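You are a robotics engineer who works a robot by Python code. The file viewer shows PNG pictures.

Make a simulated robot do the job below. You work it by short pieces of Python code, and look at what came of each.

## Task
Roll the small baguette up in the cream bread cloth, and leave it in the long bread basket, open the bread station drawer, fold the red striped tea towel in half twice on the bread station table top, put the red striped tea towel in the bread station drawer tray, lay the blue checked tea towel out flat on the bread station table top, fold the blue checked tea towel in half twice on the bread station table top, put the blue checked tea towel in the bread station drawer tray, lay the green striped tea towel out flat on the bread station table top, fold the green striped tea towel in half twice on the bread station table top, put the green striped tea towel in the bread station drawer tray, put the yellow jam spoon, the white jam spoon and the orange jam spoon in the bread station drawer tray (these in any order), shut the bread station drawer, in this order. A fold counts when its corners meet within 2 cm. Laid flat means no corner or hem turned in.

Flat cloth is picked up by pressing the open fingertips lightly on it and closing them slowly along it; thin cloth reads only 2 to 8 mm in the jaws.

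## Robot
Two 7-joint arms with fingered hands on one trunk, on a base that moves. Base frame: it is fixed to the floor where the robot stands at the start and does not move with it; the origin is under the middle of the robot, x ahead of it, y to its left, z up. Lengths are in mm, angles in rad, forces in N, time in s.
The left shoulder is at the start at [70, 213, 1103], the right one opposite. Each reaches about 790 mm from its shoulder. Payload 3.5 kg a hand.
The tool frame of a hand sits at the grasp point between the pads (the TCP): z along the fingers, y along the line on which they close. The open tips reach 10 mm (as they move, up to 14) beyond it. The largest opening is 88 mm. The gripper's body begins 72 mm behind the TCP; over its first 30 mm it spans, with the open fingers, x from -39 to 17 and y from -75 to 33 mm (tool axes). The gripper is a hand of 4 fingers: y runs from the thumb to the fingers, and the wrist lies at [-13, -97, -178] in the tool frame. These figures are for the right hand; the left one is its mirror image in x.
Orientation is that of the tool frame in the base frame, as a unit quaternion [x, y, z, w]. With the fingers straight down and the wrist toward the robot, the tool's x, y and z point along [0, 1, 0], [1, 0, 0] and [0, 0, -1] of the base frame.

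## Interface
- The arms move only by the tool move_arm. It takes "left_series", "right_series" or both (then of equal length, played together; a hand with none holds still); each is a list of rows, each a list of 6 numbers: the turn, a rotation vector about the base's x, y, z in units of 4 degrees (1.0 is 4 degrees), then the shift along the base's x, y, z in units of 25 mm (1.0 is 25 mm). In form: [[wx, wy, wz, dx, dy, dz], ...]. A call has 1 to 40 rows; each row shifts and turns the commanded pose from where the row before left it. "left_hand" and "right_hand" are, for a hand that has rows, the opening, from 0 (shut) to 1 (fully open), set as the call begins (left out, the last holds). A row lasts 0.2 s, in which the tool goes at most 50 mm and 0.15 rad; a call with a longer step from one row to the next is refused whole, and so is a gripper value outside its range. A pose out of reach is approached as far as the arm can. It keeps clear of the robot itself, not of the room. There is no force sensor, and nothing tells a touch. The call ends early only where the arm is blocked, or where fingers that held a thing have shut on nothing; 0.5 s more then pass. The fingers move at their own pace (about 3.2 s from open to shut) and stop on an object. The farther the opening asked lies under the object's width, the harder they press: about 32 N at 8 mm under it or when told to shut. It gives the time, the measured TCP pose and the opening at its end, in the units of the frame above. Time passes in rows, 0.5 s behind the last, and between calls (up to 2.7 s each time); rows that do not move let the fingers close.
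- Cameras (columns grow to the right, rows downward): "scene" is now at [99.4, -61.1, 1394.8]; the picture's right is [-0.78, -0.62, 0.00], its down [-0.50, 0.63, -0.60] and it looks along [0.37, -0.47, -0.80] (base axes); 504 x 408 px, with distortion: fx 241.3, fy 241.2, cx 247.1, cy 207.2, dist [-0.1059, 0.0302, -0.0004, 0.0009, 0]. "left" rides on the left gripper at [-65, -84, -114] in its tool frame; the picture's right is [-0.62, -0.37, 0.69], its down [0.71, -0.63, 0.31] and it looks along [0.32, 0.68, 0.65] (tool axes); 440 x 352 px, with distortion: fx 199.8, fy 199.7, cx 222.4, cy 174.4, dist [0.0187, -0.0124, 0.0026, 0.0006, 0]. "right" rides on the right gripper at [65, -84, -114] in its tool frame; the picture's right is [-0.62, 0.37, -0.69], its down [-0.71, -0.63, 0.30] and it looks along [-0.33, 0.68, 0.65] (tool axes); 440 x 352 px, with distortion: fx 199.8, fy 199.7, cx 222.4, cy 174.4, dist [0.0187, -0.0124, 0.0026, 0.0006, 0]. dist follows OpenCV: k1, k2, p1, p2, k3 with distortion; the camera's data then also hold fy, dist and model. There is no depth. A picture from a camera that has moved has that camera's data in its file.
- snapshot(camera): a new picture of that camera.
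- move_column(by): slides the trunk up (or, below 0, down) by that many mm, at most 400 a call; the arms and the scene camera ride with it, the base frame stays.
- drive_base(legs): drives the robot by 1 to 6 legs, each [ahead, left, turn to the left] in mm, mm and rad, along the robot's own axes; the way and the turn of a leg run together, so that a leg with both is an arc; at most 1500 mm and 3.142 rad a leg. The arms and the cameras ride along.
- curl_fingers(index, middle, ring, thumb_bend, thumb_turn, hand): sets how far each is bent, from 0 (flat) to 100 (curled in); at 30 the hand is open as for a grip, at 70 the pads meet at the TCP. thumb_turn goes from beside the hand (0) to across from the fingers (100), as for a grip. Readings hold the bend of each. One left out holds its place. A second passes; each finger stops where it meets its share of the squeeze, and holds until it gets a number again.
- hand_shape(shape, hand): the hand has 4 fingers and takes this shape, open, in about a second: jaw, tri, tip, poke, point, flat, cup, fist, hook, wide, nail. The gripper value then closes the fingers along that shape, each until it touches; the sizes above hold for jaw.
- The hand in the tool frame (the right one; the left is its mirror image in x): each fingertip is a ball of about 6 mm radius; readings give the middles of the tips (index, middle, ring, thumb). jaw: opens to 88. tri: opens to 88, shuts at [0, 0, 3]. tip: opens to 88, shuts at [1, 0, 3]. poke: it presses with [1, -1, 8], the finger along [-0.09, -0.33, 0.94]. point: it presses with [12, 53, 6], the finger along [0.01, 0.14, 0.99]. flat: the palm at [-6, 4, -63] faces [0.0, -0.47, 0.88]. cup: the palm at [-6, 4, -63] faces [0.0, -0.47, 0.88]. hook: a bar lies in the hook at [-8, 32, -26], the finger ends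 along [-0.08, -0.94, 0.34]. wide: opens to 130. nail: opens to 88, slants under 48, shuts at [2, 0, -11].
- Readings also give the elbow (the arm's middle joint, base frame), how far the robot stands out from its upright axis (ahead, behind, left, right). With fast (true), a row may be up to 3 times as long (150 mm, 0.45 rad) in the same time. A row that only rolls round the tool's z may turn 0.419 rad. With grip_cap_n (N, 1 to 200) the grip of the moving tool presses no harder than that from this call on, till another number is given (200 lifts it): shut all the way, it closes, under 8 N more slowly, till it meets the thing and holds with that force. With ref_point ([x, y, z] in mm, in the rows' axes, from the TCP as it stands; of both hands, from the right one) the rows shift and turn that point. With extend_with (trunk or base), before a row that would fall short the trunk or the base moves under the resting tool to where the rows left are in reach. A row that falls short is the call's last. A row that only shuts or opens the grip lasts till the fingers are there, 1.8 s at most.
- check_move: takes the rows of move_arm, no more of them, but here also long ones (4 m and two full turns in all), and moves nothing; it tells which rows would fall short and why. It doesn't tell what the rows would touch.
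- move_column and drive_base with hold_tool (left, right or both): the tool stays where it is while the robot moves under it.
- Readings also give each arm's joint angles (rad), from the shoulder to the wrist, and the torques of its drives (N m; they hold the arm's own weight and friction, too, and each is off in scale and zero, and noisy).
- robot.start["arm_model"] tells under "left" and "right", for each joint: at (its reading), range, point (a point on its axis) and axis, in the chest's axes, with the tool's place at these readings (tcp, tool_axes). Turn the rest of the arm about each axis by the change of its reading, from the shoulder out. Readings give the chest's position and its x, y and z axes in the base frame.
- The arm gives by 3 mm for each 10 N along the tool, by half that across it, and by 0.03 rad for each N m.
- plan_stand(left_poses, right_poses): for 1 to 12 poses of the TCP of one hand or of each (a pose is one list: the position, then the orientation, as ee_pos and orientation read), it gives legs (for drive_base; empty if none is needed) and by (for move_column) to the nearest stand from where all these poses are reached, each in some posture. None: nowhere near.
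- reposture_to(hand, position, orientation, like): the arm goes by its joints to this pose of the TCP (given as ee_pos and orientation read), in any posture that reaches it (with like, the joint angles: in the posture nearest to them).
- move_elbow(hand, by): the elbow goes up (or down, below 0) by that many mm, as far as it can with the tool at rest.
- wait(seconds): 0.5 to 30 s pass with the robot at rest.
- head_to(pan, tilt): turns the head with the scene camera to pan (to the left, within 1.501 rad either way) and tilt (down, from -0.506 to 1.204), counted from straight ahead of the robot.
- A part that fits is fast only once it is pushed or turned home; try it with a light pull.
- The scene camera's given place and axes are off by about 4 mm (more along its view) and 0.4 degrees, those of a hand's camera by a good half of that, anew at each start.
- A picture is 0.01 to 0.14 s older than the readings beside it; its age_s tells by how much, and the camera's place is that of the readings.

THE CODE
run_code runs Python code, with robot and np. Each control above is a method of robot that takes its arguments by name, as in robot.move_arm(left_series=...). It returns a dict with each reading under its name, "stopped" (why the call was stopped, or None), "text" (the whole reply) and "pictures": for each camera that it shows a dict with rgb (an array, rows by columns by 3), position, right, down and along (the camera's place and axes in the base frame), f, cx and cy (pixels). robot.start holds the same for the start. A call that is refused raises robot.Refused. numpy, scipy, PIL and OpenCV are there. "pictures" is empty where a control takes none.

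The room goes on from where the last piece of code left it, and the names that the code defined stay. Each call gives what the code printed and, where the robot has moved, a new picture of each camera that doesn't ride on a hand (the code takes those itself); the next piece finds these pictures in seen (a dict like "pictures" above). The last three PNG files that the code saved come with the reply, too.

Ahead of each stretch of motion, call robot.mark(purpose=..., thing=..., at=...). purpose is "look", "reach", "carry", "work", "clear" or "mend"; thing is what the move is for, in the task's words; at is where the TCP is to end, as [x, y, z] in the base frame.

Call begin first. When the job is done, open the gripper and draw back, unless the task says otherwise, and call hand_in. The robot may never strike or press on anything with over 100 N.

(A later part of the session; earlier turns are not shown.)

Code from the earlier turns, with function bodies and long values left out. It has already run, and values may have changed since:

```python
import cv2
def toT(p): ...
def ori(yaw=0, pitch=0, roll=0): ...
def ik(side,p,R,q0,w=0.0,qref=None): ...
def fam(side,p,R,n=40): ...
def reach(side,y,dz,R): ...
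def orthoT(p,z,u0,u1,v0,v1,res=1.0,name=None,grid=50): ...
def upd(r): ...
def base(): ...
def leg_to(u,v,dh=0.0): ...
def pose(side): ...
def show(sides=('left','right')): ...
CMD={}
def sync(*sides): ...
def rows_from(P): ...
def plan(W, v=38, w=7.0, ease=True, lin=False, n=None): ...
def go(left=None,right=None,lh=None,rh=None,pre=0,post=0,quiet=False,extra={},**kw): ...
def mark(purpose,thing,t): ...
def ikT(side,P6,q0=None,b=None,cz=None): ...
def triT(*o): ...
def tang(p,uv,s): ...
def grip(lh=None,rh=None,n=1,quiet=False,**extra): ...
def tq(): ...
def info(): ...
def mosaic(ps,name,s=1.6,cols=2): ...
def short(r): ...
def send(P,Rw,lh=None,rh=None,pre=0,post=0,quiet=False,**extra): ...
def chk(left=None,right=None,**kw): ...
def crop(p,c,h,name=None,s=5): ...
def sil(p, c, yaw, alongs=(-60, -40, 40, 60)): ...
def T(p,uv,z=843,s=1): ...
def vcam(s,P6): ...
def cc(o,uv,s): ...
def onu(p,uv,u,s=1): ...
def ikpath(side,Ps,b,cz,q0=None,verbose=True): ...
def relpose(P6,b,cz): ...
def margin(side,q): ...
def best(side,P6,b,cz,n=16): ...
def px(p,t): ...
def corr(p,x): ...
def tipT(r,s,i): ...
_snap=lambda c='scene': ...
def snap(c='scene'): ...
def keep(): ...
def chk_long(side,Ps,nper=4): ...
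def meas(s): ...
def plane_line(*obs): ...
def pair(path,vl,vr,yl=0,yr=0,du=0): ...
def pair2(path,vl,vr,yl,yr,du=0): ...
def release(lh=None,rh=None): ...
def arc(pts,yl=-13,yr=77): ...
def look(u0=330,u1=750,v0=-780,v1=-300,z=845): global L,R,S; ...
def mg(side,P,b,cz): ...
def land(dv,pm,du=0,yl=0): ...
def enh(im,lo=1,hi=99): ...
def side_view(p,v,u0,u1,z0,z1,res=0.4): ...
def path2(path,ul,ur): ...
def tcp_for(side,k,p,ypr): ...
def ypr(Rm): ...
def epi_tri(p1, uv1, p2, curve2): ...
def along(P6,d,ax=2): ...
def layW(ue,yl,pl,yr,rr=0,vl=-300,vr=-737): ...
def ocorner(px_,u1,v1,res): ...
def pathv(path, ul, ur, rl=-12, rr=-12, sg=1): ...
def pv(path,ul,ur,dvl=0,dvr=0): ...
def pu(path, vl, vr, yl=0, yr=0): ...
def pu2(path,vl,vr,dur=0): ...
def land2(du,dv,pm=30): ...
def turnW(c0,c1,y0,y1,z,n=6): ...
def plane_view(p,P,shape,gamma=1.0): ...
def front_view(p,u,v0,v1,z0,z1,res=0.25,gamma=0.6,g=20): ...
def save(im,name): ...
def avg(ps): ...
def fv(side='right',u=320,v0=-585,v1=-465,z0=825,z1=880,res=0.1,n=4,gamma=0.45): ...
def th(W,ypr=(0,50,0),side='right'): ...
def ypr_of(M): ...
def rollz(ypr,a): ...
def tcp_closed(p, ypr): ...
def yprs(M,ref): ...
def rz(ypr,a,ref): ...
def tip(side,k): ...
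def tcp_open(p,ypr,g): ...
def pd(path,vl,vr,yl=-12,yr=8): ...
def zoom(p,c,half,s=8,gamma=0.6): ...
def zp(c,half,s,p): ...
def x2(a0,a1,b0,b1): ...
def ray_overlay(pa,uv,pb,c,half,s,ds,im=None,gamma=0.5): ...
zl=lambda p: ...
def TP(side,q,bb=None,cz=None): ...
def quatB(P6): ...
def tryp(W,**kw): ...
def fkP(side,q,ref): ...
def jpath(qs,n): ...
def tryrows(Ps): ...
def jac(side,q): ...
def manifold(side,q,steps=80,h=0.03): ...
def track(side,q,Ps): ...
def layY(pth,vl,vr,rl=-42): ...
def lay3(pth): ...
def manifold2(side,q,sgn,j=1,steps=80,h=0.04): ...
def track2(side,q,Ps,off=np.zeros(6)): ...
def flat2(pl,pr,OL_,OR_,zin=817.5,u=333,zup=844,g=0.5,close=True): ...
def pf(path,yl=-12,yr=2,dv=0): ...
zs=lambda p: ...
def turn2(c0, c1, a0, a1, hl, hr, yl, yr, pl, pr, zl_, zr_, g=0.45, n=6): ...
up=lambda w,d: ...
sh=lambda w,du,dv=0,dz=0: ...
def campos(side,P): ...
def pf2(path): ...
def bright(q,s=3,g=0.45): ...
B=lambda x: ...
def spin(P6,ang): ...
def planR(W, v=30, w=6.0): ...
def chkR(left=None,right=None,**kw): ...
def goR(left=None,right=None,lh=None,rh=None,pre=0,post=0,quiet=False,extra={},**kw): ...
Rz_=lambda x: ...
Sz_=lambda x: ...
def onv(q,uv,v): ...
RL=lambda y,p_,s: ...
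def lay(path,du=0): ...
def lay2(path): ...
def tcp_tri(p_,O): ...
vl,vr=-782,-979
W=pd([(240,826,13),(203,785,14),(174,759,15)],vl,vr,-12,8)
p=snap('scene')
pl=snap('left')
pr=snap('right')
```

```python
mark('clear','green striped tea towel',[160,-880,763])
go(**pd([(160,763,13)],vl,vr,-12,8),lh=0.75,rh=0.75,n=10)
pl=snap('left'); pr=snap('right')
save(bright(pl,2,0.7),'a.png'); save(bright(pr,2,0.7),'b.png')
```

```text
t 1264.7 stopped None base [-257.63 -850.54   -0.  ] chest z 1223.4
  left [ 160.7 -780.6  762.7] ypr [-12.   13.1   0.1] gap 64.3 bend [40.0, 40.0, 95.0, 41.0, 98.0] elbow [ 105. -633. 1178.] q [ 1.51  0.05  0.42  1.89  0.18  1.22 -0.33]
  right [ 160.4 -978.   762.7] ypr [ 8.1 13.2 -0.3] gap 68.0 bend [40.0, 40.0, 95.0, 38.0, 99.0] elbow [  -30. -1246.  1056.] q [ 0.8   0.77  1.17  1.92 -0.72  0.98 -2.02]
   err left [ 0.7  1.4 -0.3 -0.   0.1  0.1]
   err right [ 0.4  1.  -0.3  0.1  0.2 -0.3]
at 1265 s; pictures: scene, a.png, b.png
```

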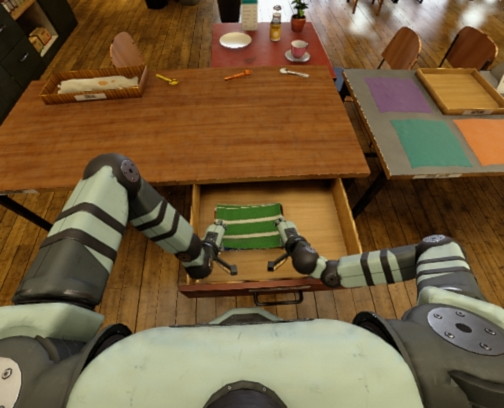

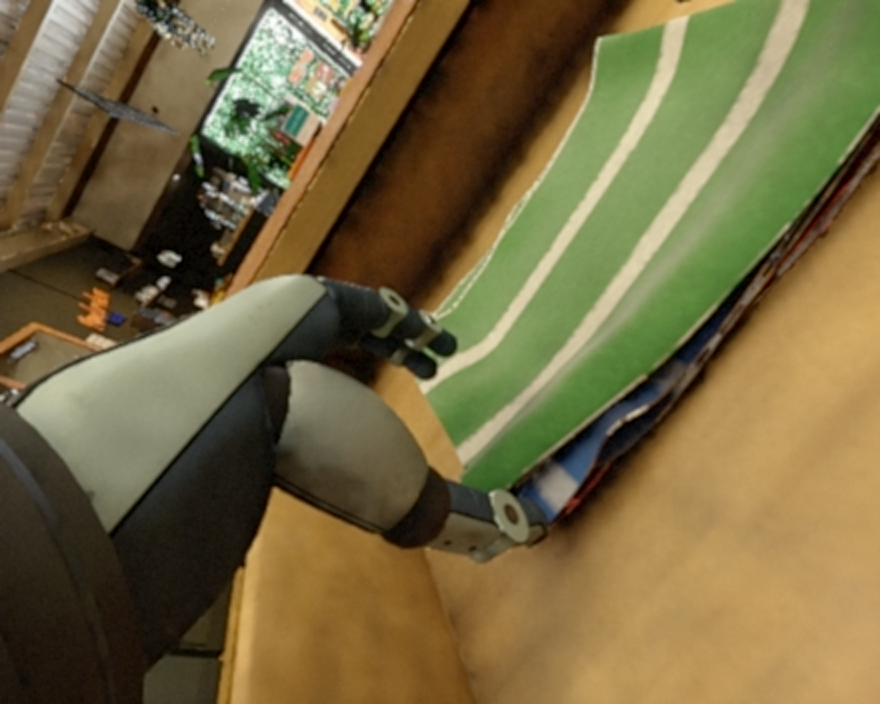

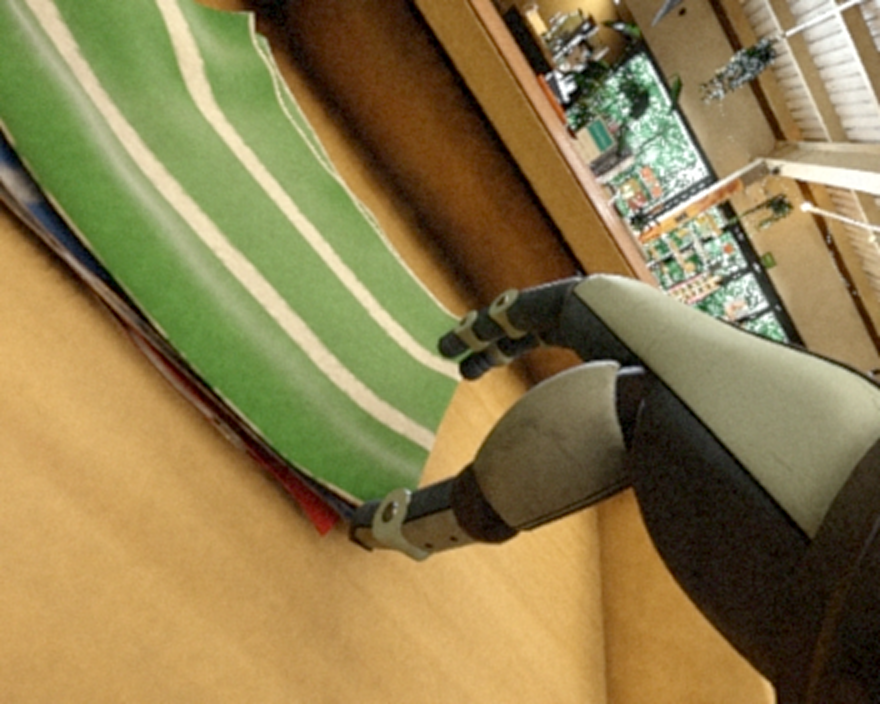

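```python
mark('clear','green striped tea towel',[190,-880,850])
go(**pd([(156,775,12),(170,810,10),(190,850,10)],vl,vr,-12,8),v=25)
pl=avg([snap('left') for _ in range(3)]); pr=avg([snap('right') for _ in range(3)]); ps=avg([snap('scene') for _ in range(4)])
save(bright(pl,2,0.7),'a.png'); save(bright(pr,2,0.7),'b.png')
c=px(ps,[230,-880,745]); print(c)
save(zoom(ps,c,50,10,0.7),'c.png')
```

```text
t 1266.8 stopped None base [-257.63 -850.54   -0.  ] chest z 1224.5
  left [ 189.9 -780.5  849.3] ypr [-11.8   9.9  -0.1] gap 64.3 bend [40.0, 40.0, 95.0, 41.0, 98.0] elbow [ 101. -568. 1233.] q [ 1.68  0.29  0.75  2.06  0.57  1.05 -0.31]
  right [ 189.9 -977.6  850.1] ypr [8.  9.8 0.1] gap 68.0 bend [40.0, 40.0, 95.0, 38.0, 99.0] elbow [  -32. -1274.  1090.] q [ 0.84  0.9   1.65  2.13  0.22  1.12 -1.51]
   err left [-0.1  1.5 -0.7  0.2 -0.1 -0.1]
   err right [-0.1  1.4  0.1  0.  -0.2  0.1]
[249.41 220.41]
at 1267 s; pictures: scene, a.png, b.png, c.png
```

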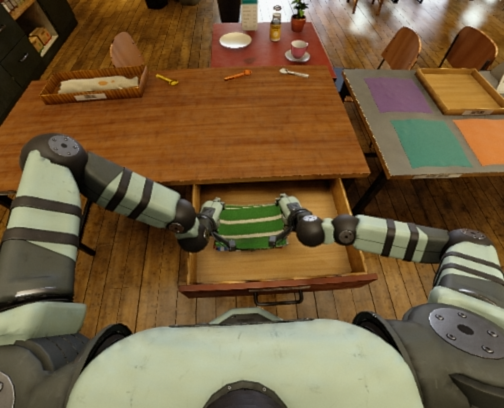

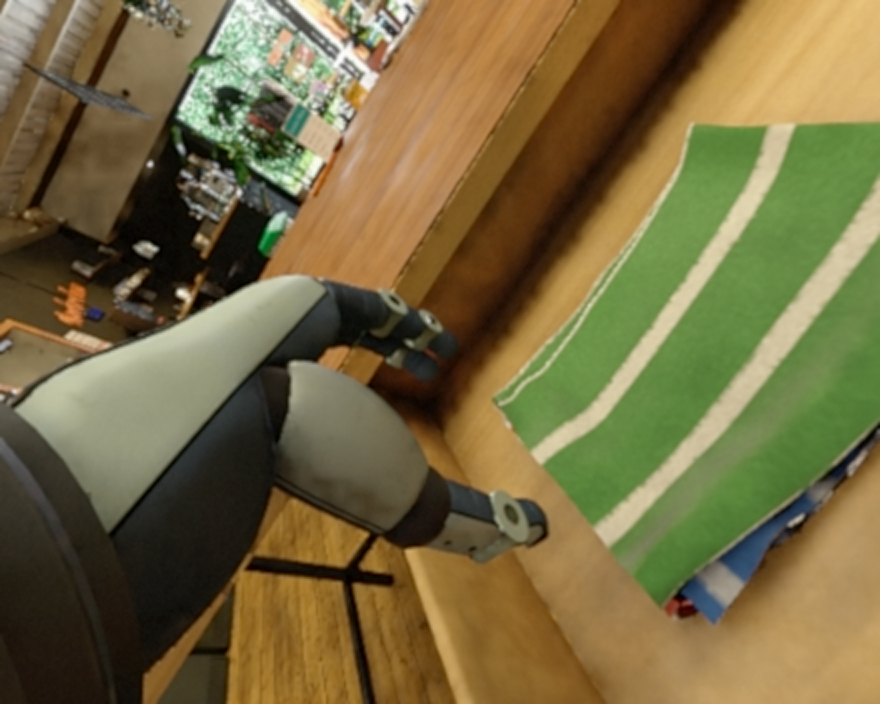

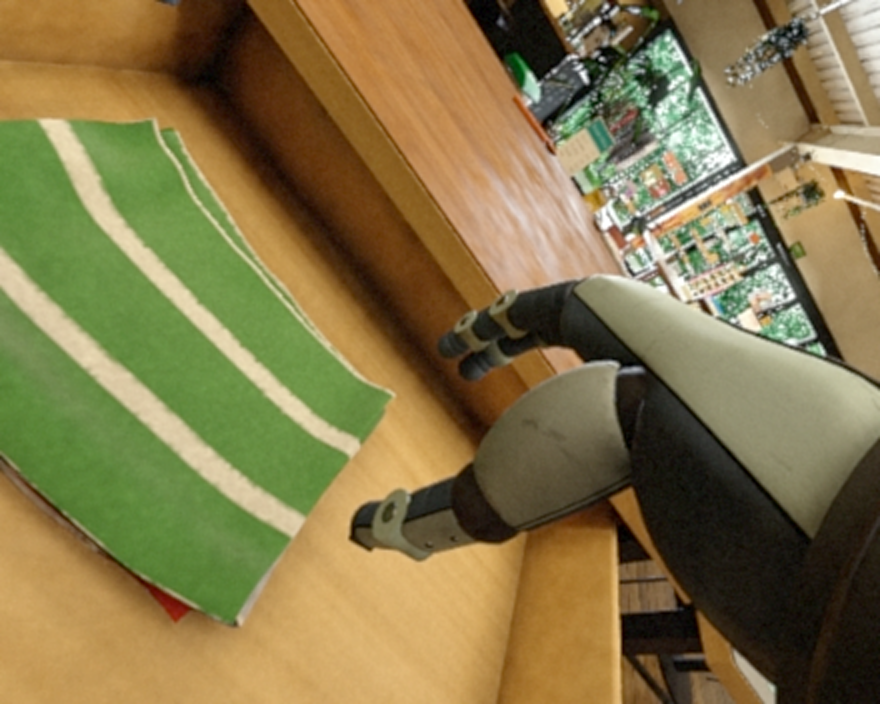

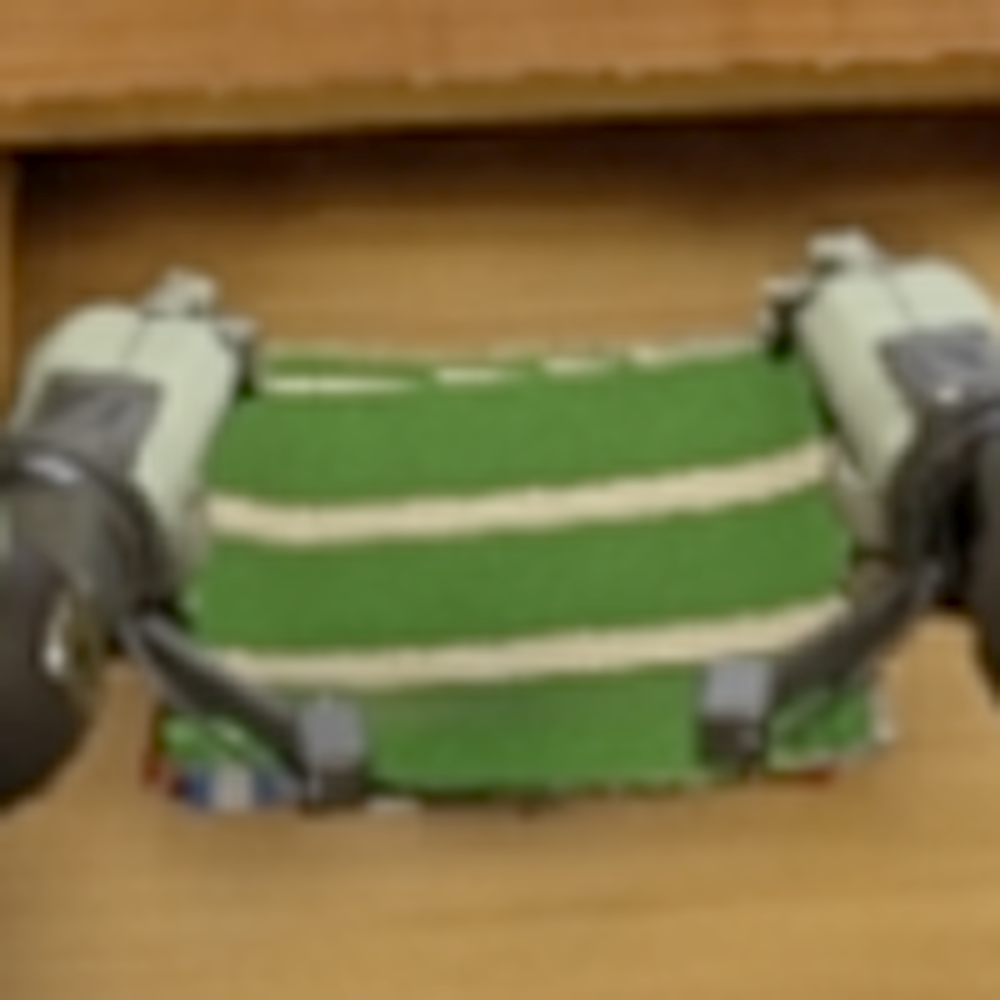

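```python
pl=avg([snap('left') for _ in range(6)]); pr=avg([snap('right') for _ in range(6)])
save(zoom(pl,(255,203),22,20,0.7),'a.png'); save(zoom(pr,(82,68),22,20,0.7),'b.png')
```

```text
at 1267 s; pictures: a.png, b.png
```

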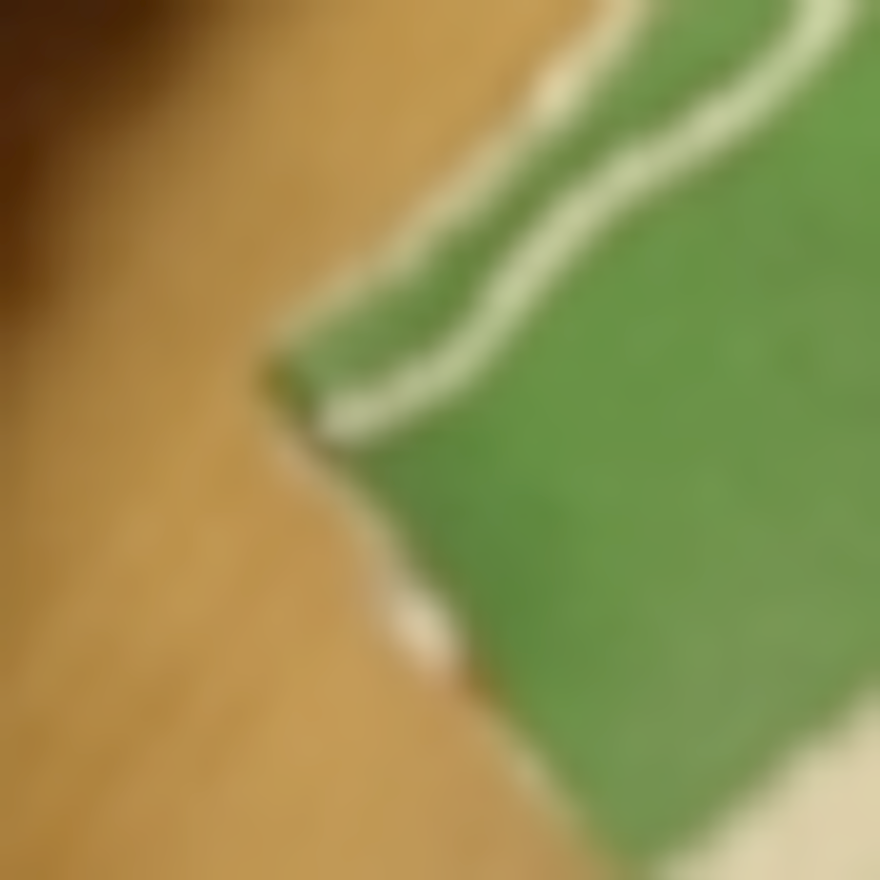

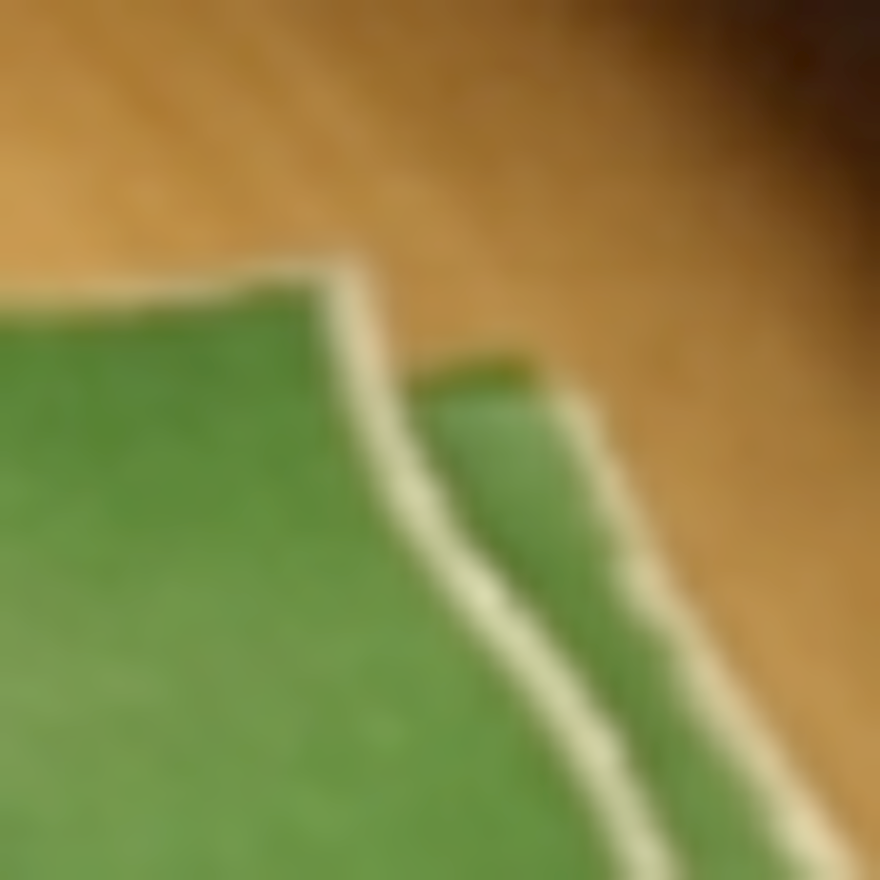

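```python
a1=triT((pl,zp((255,203),22,20,(325,430)),1),(pr,zp((82,68),22,20,(345,262)),1))
a2=triT((pl,zp((255,203),22,20,(265,355)),1),(pr,zp((82,68),22,20,(548,362)),1))
print(a1,a2,np.linalg.norm(a1[0]-a2[0]))
for nm,(x,y) in dict(farR=((346,62),(196.5,197.5)),).items():
    print(nm,triT((pl,x,1),(pr,y,1)))
print(toT(pl['position']),toT(pr['position']))
print(T(pl,zp((255,203),22,20,(440,670)),735),T(pl,zp((255,203),22,20,(440,670)),725))
```

```text
(array([ 289.1, -765.7,  745.8]), [1.4, 1.4]) (array([ 311.3, -763.1,  733.9]), [2.1, 2.1]) 25.32212471338057
farR (array([ 301.9, -996.9,  743.3]), [0.7, 0.7])
[  76.1  -822.98  947.5 ] [  80.2  -927.74  947.7 ]
[ 278.2 -756.5  735. ] [ 287.7 -753.4  725. ]
at 1267 s; pictures: none, as the robot has not moved
```

```python
def campose(side,P):
    R=ori(*P[3:]); s=-1 if side=='left' else 1
    c=np.array(P[:3])+R@np.array([65*s,-84,-114.])
    if side=='left': ax=np.array([[-0.62,-0.37,0.69],[0.71,-0.63,0.31],[0.32,0.68,0.65]])
    else: ax=np.array([[-0.62,0.37,-0.69],[-0.71,-0.63,0.30],[-0.33,0.68,0.65]])
    return c,ax@R.T
def campx(side,P,t):
    c,A=campose(side,P); d=A@(np.array(t,float)-c); return (222.4+199.8*d[0]/d[2]).round(),(174.4+199.7*d[1]/d[2]).round(),np.linalg.norm(d).round()
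for P in ([280,-795,815,-80,25,0],[280,-810,815,-90,30,0],[275,-815,810,-70,30,0],[280,-815,810,-100,30,0]):
    print(P,campose('left',P)[0].round(),campx('left',P,[300,-764,740]),campx('left',P,[150,-764,740]),mg('left',P,[-257.6,-850.5,0],1224))
    chk(left=[P])
```

```text
[280, -795, 815, -80, 25, 0] [ 194. -684.  883.] (np.float64(287.0), np.float64(299.0), np.float64(194.0)) (np.float64(550.0), np.float64(188.0), np.float64(169.0)) 0.79
11 rows: every row is in reach
[280, -810, 815, -90, 30, 0] [ 215. -680.  872.] (np.float64(301.0), np.float64(331.0), np.float64(177.0)) (np.float64(564.0), np.float64(170.0), np.float64(169.0)) 0.75
13 rows: every row is in reach
[275, -815, 810, -70, 30, 0] [ 170. -715.  867.] (np.float64(272.0), np.float64(331.0), np.float64(188.0)) (np.float64(684.0), np.float64(302.0), np.float64(137.0)) 0.97
10 rows: every row is in reach
[280, -815, 810, -100, 30, 0] [ 239. -676.  867.] (np.float64(311.0), np.float64(335.0), np.float64(166.0)) (np.float64(519.0), np.float64(140.0), np.float64(177.0)) -1
14 rows: every row is in reach
at 1267 s; pictures: scene
```

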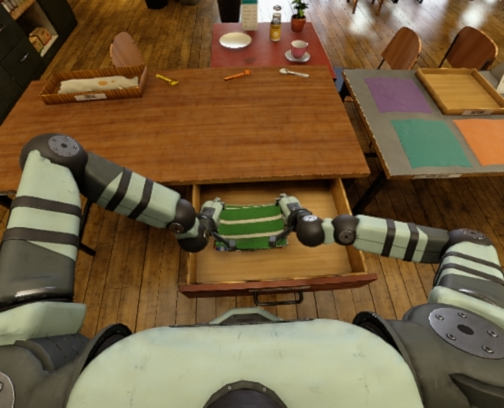

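```python
for P in ([275,-770,815,-85,15,0],[280,-760,800,-90,15,0],[285,-765,800,-90,20,0],[285,-750,810,-90,20,0],[285,-745,810,-90,15,0],[285,-770,790,-90,20,0]):
    print(P,campose('left',P)[0].round(),campx('left',P,[300,-764,740]),campx('left',P,[200,-764,740]),mg('left',P,[-257.6,-850.5,0],1224), 'thumb',(np.array(P[:3])+ori(*P[3:])@np.array([0,-39,2.5])).round())
```

```text
[275, -770, 815, -85, 15, 0] [ 201. -665.  903.] (np.float64(274.0), np.float64(262.0), np.float64(214.0)) (np.float64(371.0), np.float64(197.0), np.float64(190.0)) 0.84 thumb [ 272. -733.  802.]
[280, -760, 800, -90, 15, 0] [ 215. -649.  888.] (np.float64(265.0), np.float64(247.0), np.float64(205.0)) (np.float64(352.0), np.float64(171.0), np.float64(187.0)) 0.82 thumb [ 280. -723.  787.]
[285, -765, 800, -90, 20, 0] [ 220. -647.  878.] (np.float64(272.0), np.float64(253.0), np.float64(197.0)) (np.float64(368.0), np.float64(173.0), np.float64(181.0)) 0.76 thumb [ 285. -729.  784.]
[285, -750, 810, -90, 20, 0] [ 220. -632.  888.] (np.float64(274.0), np.float64(244.0), np.float64(213.0)) (np.float64(360.0), np.float64(171.0), np.float64(198.0)) 0.81 thumb [ 285. -714.  794.]
[285, -745, 810, -90, 15, 0] [ 220. -634.  898.] (np.float64(269.0), np.float64(235.0), np.float64(219.0)) (np.float64(350.0), np.float64(163.0), np.float64(204.0)) 0.8 thumb [ 285. -708.  797.]
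[285, -770, 790, -90, 20, 0] [ 220. -652.  868.] (np.float64(266.0), np.float64(253.0), np.float64(187.0)) (np.float64(366.0), np.float64(169.0), np.float64(171.0)) 0.71 thumb [ 285. -734.  774.]
at 1267 s; pictures: none, as the robot has not moved
```

```python
P=[278,-782,805,-88,22,0]
print(campx('left',P,[300,-764,740]))
mark('mend','green striped tea towel',P)
go(left=[P],lh=0.3)
pl=avg([snap('left') for _ in range(6)])
save(bright(pl,2,0.7),'a.png')
c=px(pl,[290,-764,738]); print(c)
save(zoom(pl,c,50,10,0.7),'b.png')
```

```text
(np.float64(277.0), np.float64(278.0), np.float64(193.0))
t 1270.4 stopped None base [-257.63 -850.54   -0.  ] chest z 1223.5
  left [ 279.2 -781.4  804.5] ypr [-87.7  22.   -0.3] gap 26.5 bend [57.0, 58.0, 95.0, 58.0, 100.0] elbow [  76. -581. 1099.] q [ 1.22  0.22  0.35  0.56 -1.02 -0.68 -1.14]
   err left [ 1.2  0.6 -0.5  0.3 -0.  -0.3]
[288.13 271.75]
at 1270 s; pictures: scene, a.png, b.png
```

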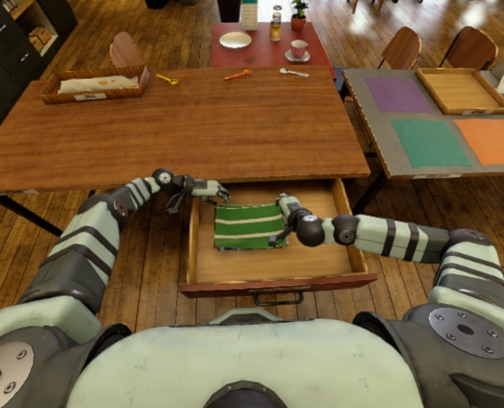

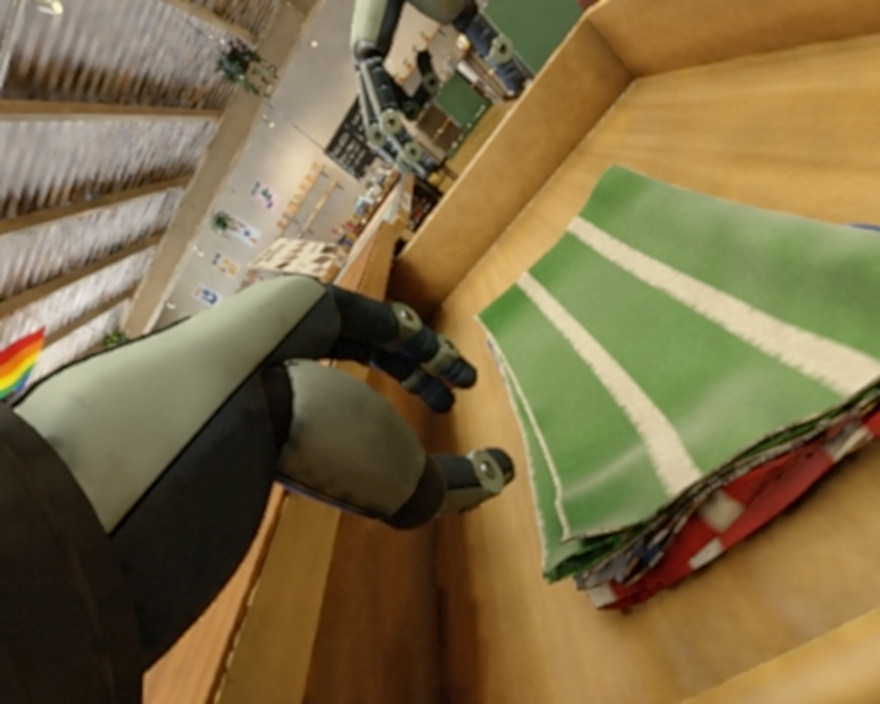

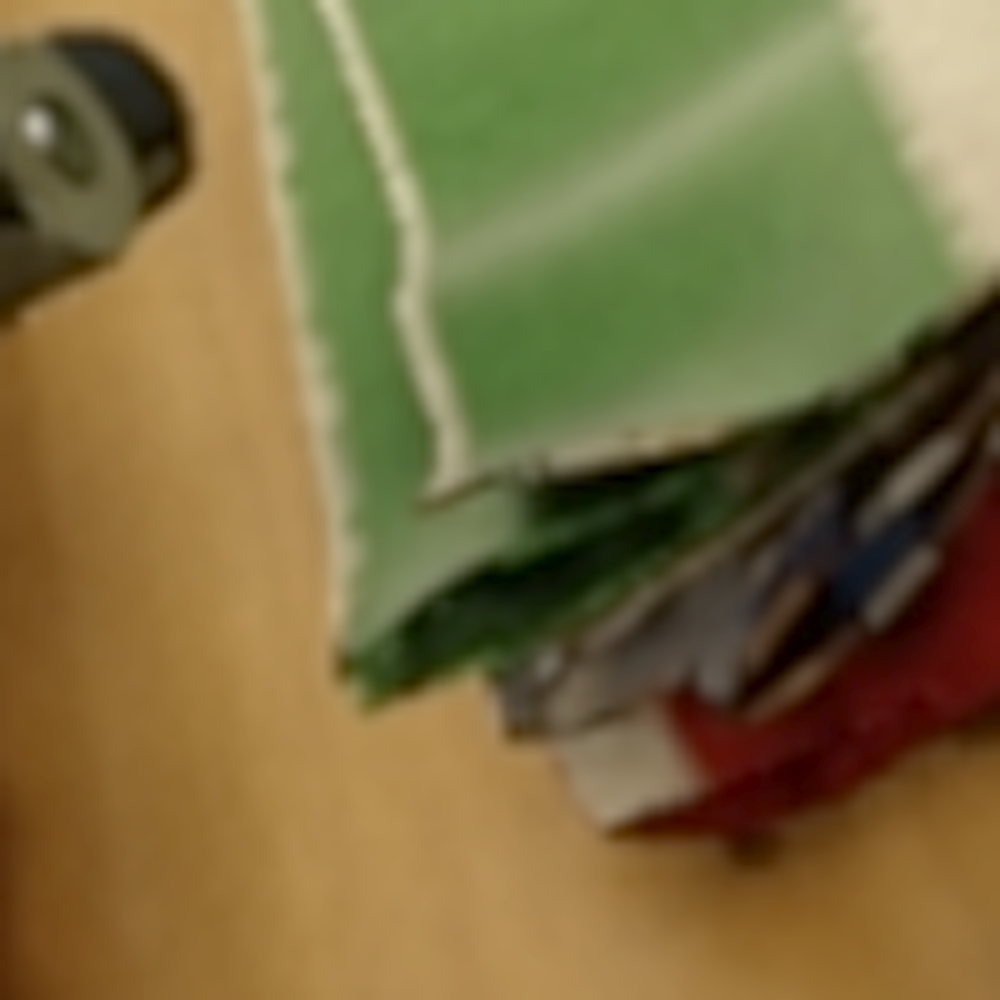

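```python
cc=(int(c[0]-50)+50,int(c[1]-50)+50)
def zq(c,half,s,p): return (int(c[0]-half)+(p[0]+0.5)/s-0.5, int(c[1]-half)+(p[1]+0.5)/s-0.5)
L1=triT((pl,zq(c,50,10,(425,500)),1),(pr,zq((82,68),22,20,(350,262)),1))
L2=triT((pl,zq(c,50,10,(340,665)),1),(pr,zq((82,68),22,20,(548,362)),1))
print(L1,L2,np.linalg.norm(L1[0]-L2[0]))
for z in (740,735,730): print(z,T(pl,zq(c,50,10,(365,705)),z),T(pl,zq(c,50,10,(490,670)),z),T(pl,zq(c,50,10,(510,740)),z))
save(zoom(pl,(288,285),25,20,0.4),'a.png')
save(zoom(pl,(390,220),50,10,0.4),'b.png')
```

```text
(array([ 291.7, -763.8,  743.7]), [1.5, 1.5]) (array([ 310.8, -763.1,  733.9]), [1.9, 1.9]) 21.478826783602546
740 [ 307.4 -756.1  740. ] [ 295.1 -752.8  740. ] [ 295.4 -747.7  740. ]
735 [ 310.8 -759.4  735. ] [ 298.1 -756.   735. ] [ 298.5 -750.7  735. ]
730 [ 314.3 -762.7  730. ] [ 301.2 -759.2  730. ] [ 301.6 -753.7  730. ]
at 1270 s; pictures: a.png, b.png
```

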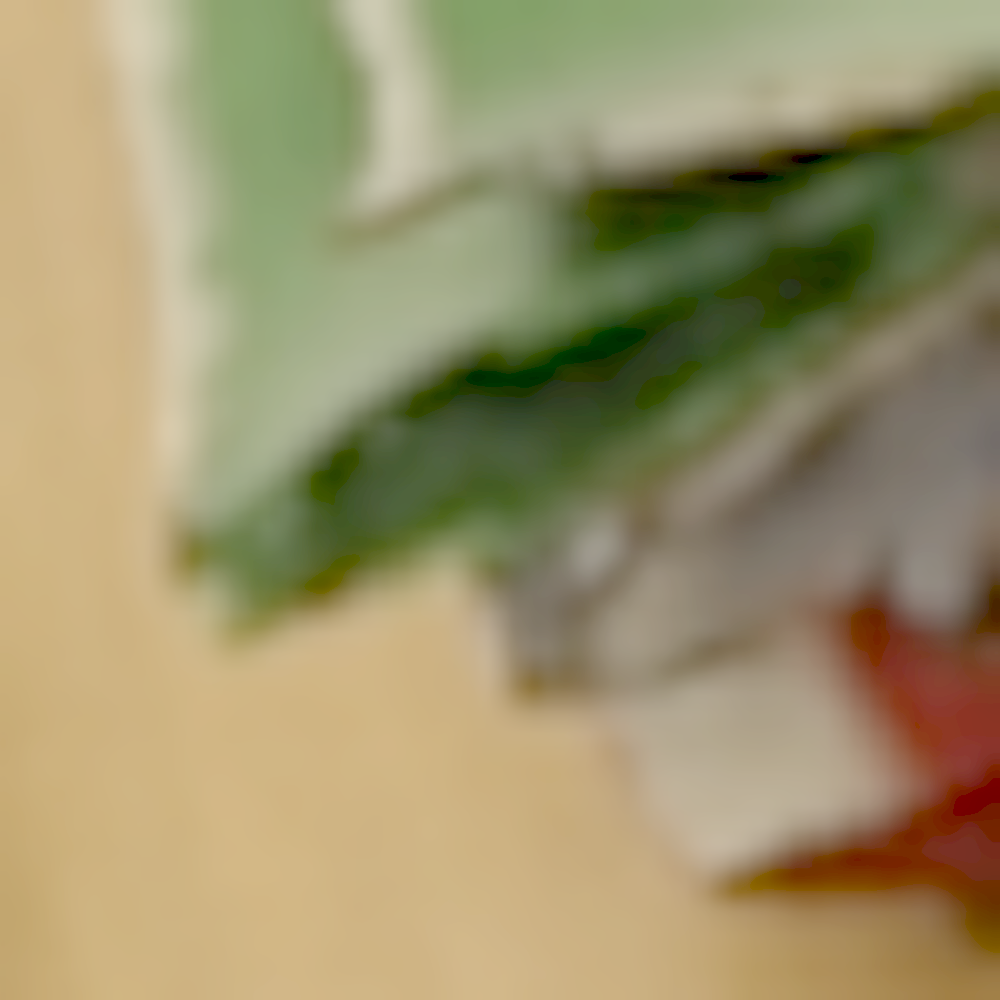

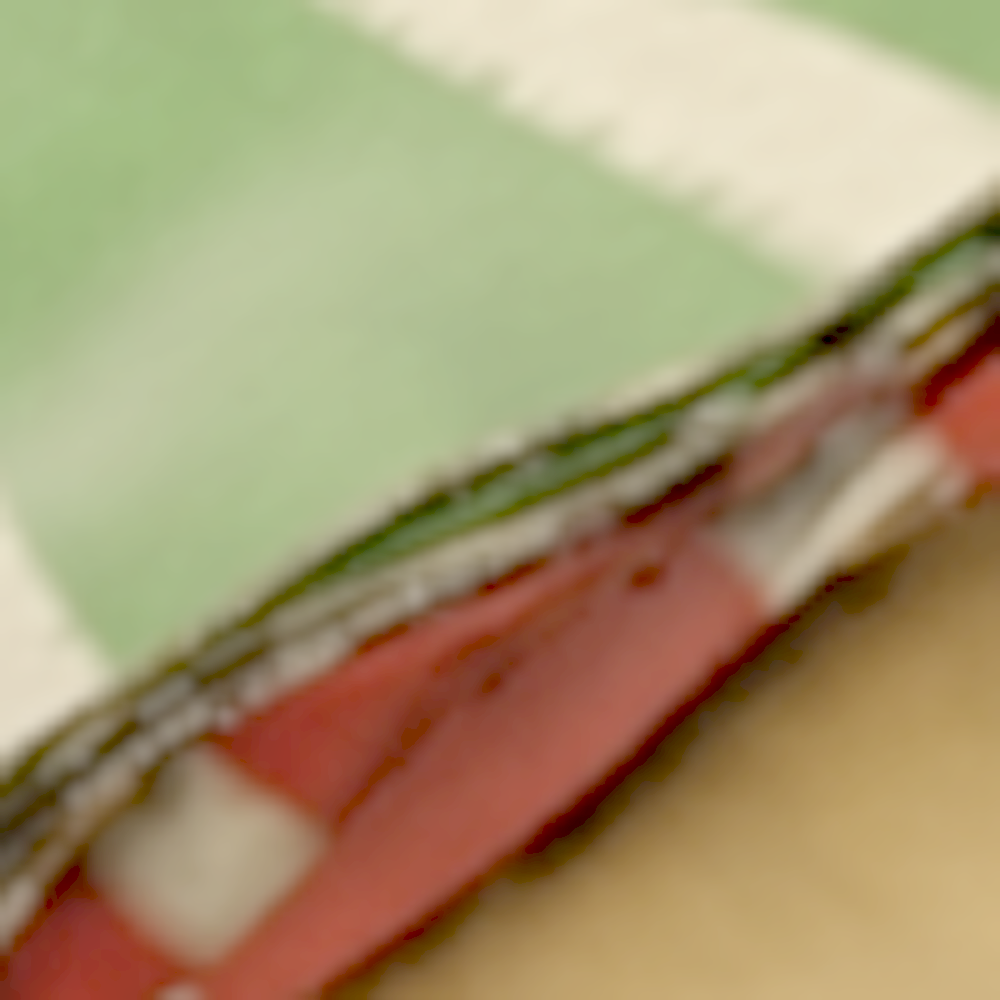

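```python
save(zoom(pr,(40,75),40,12,0.7),'a.png'); save(zoom(pl,(335,225),40,12,0.7),'b.png')
for nm,(x,y) in dict(s1L_far=((337,248.5),(29,59.5)),s1L_near=((351,238),(19,59.5)),s1R=((262,137),(178,224)),s2R=((287,111),(149,263)),farR=((238.5,158),(196.5,197.5))).items():
    print(nm,triT((pl,x,1),(pr,y,1)))
# dense stereo by plane sweep on the stripe
for z in (735,742,749):
    a=orthoT(pl,z,200,330,-900,-740,0.25,None,20); b=orthoT(pr,z,200,330,-900,-740,0.25,None,20)
    print(type(a), getattr(a,'shape',None))
```

```text
s1L_far (array([ 245. , -758.1,  734.8]), [2.1, 2.1])
s1L_near (array([ 233.7, -758.8,  735.7]), [0.8, 0.8])
s1R (array([  246.6, -1000.6,   736.1]), [2.0, 2.0])
s2R (array([  187.7, -1002.6,   733.1]), [1.3, 1.3])
farR (array([ 300.9, -996.8,  742.8]), [0.3, 0.3])
<class 'numpy.ndarray'> (520, 640, 3)
<class 'numpy.ndarray'> (520, 640, 3)
<class 'numpy.ndarray'> (520, 640, 3)
at 1270 s; pictures: a.png, b.png
```

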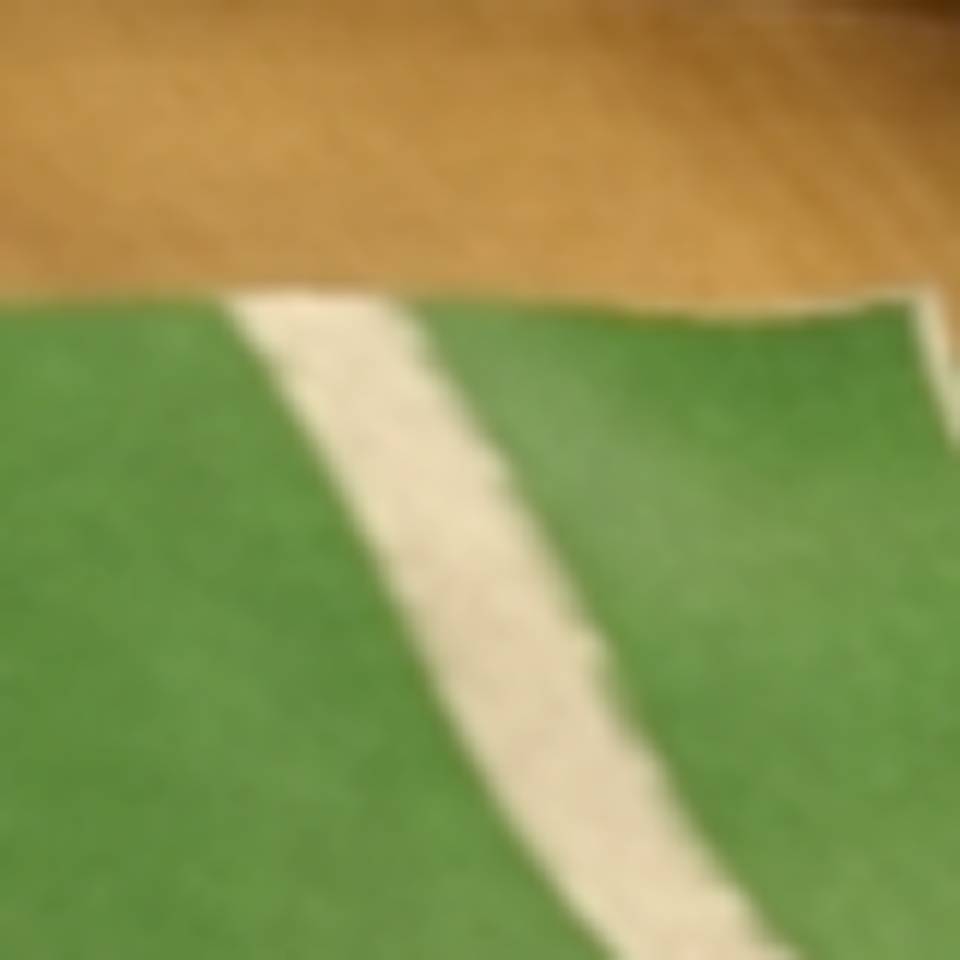

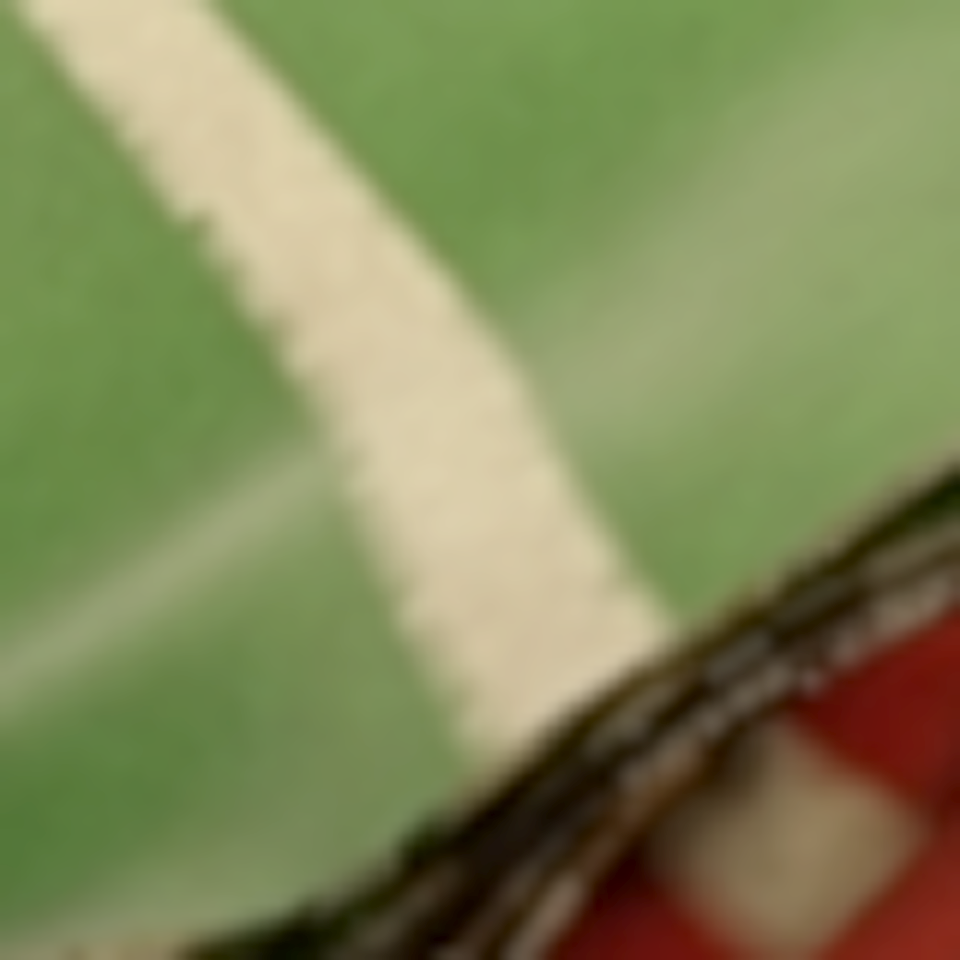

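```python
def stripe_c(p,z,v,u0=215,u1=275):
    us=np.arange(u0,u1,0.5); pts=np.array([px(p,[u,v,z]) for u in us]).astype(np.float32)
    val=cv2.remap(p['rgb'][...,0].astype(np.float32),pts[:,0][None],pts[:,1][None],cv2.INTER_LINEAR)[0]
    w=np.clip(val-(val.min()+val.max())/2,0,None); return (us*w).sum()/w.sum()
for v_ in (-770,-780,-790,-800,-820,-850,-900):
    zs=np.arange(720,750,1.0); d=np.array([stripe_c(pl,z,v_)-stripe_c(pr,z,v_) for z in zs]); i=np.abs(d).argmin(); print(v_,zs[i],round(stripe_c(pl,zs[i],v_),1),d[i].round(1))
```

```text
-770 725.0 242.8 0.1
-780 720.0 243.2 0.2
-790 720.0 241.7 2.4
-800 720.0 240.1 3.1
-820 720.0 239.9 4.1
-850 720.0 241.1 3.8
-900 720.0 243.1 3.2
at 1270 s; pictures: none, as the robot has not moved
```

```python
O=[-88,18,0]
P=tcp_for('left',3,[254,-782,739],O); print(np.round(P,1),campose('left',P)[0].round())
mark('mend','green striped tea towel',P)
go(left=[up(P,18) if False else [P[0],P[1],P[2]+16]+O,P],v=16)
pl=avg([snap('left') for _ in range(4)]); pr2=avg([snap('right') for _ in range(4)])
save(zoom(pl,(250,265),80,6,0.7),'a.png')
save(zoom(pr2,(70,75),50,10,0.7),'b.png')
print(tip('left',3),tip('left',0),tip('left',1))
```

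```text
[ 254.8 -799.6  747.2  -88.    18.     0. ] [ 186. -687.  830.]
t 1272.2 stopped None base [-257.63 -850.54   -0.  ] chest z 1223.5
  left [ 255.5 -798.9  747. ] ypr [-87.8  17.9  -0.2] gap 26.5 bend [57.0, 58.0, 95.0, 58.0, 100.0] elbow [  65. -602. 1070.] q [ 1.12  0.14  0.3   0.49 -0.94 -0.6  -1.2 ]
   err left [ 0.7  0.7 -0.2  0.2 -0.1 -0.2]
[ 254.67 -781.3   738.89] [ 249.99 -819.1   749.67] [ 263.36 -817.89  750.56]
at 1272 s; pictures: scene, a.png, b.png
```

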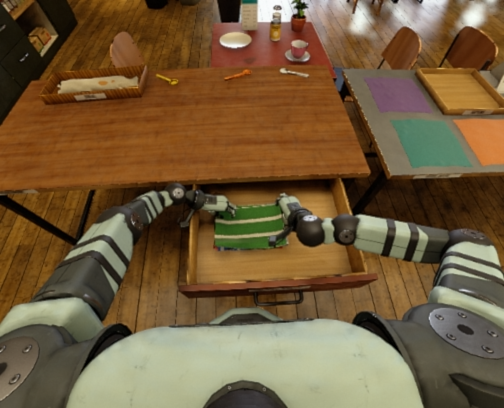

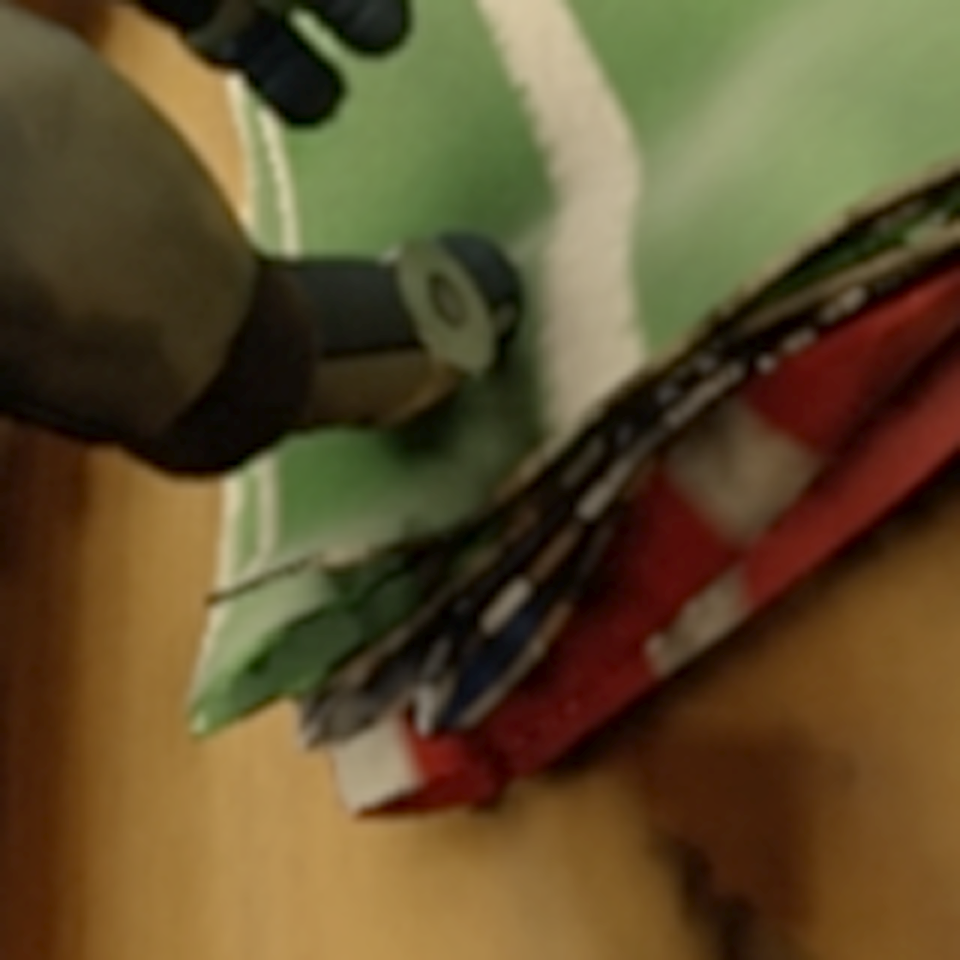

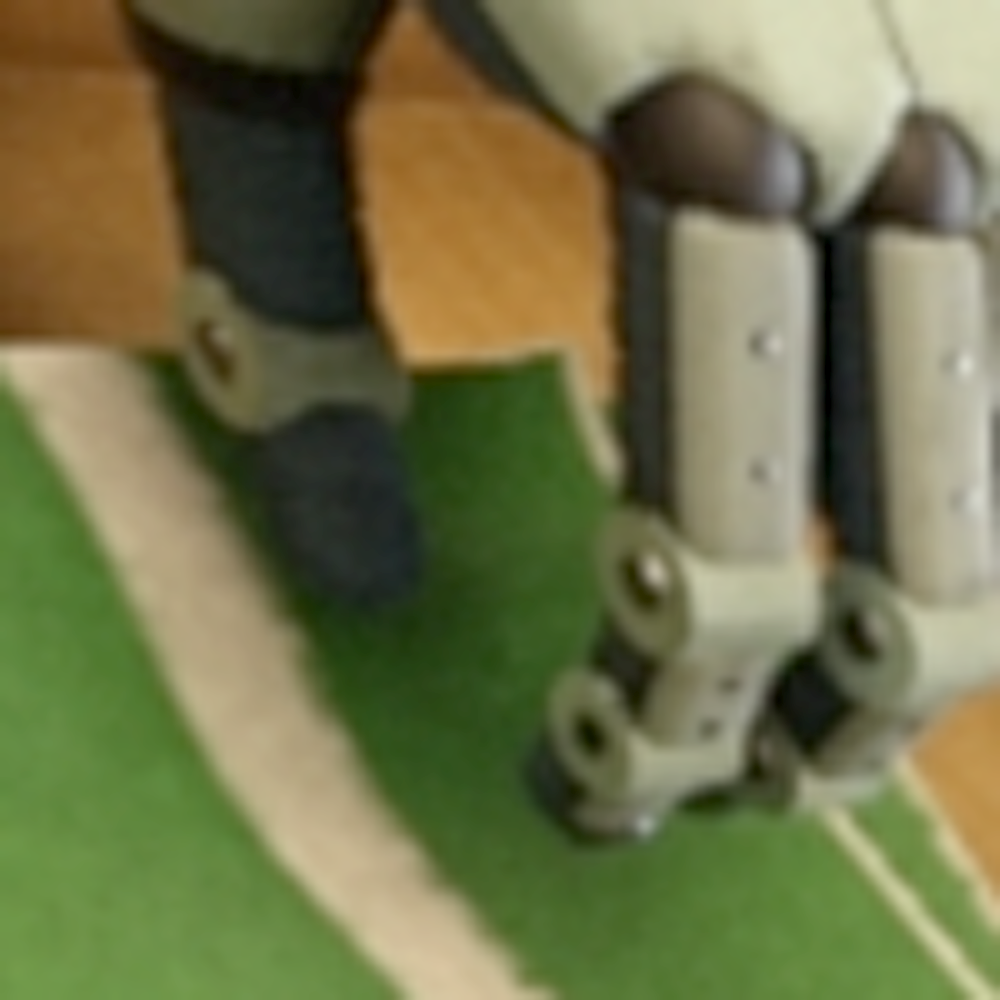

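```python
pl0=pl; prA=pr2
P1=sh(P,0,0,-3) if False else [P[0],P[1],P[2]-3]+O
P2=[P[0]+7,P[1],P[2]-3]+O
go(left=[P1,P2],v=3,lin=True)
pl=avg([snap('left') for _ in range(4)]); pr2=avg([snap('right') for _ in range(4)])
save(zoom(pl,(250,265),80,6,0.7),'a.png')
save(zoom(pr2,(70,75),50,10,0.7),'b.png')
print(tip('left',3),tip('left',0),tip('left',1))
```

```text
t 1273.5 stopped None base [-257.63 -850.54   -0.  ] chest z 1223.5
  left [ 262.9 -798.8  744.6] ypr [-87.8  17.9  -0.2] gap 26.5 bend [57.0, 58.0, 95.0, 58.0, 100.0] elbow [  55. -606. 1055.] q [ 1.05  0.14  0.45  0.38 -0.86 -0.74 -1.26]
   err left [ 1.1  0.9  0.4  0.2 -0.1 -0.2]
[ 262.05 -781.12  736.49] [ 257.37 -818.93  747.27] [ 270.74 -817.72  748.16]
at 1274 s; pictures: scene, a.png, b.png
```

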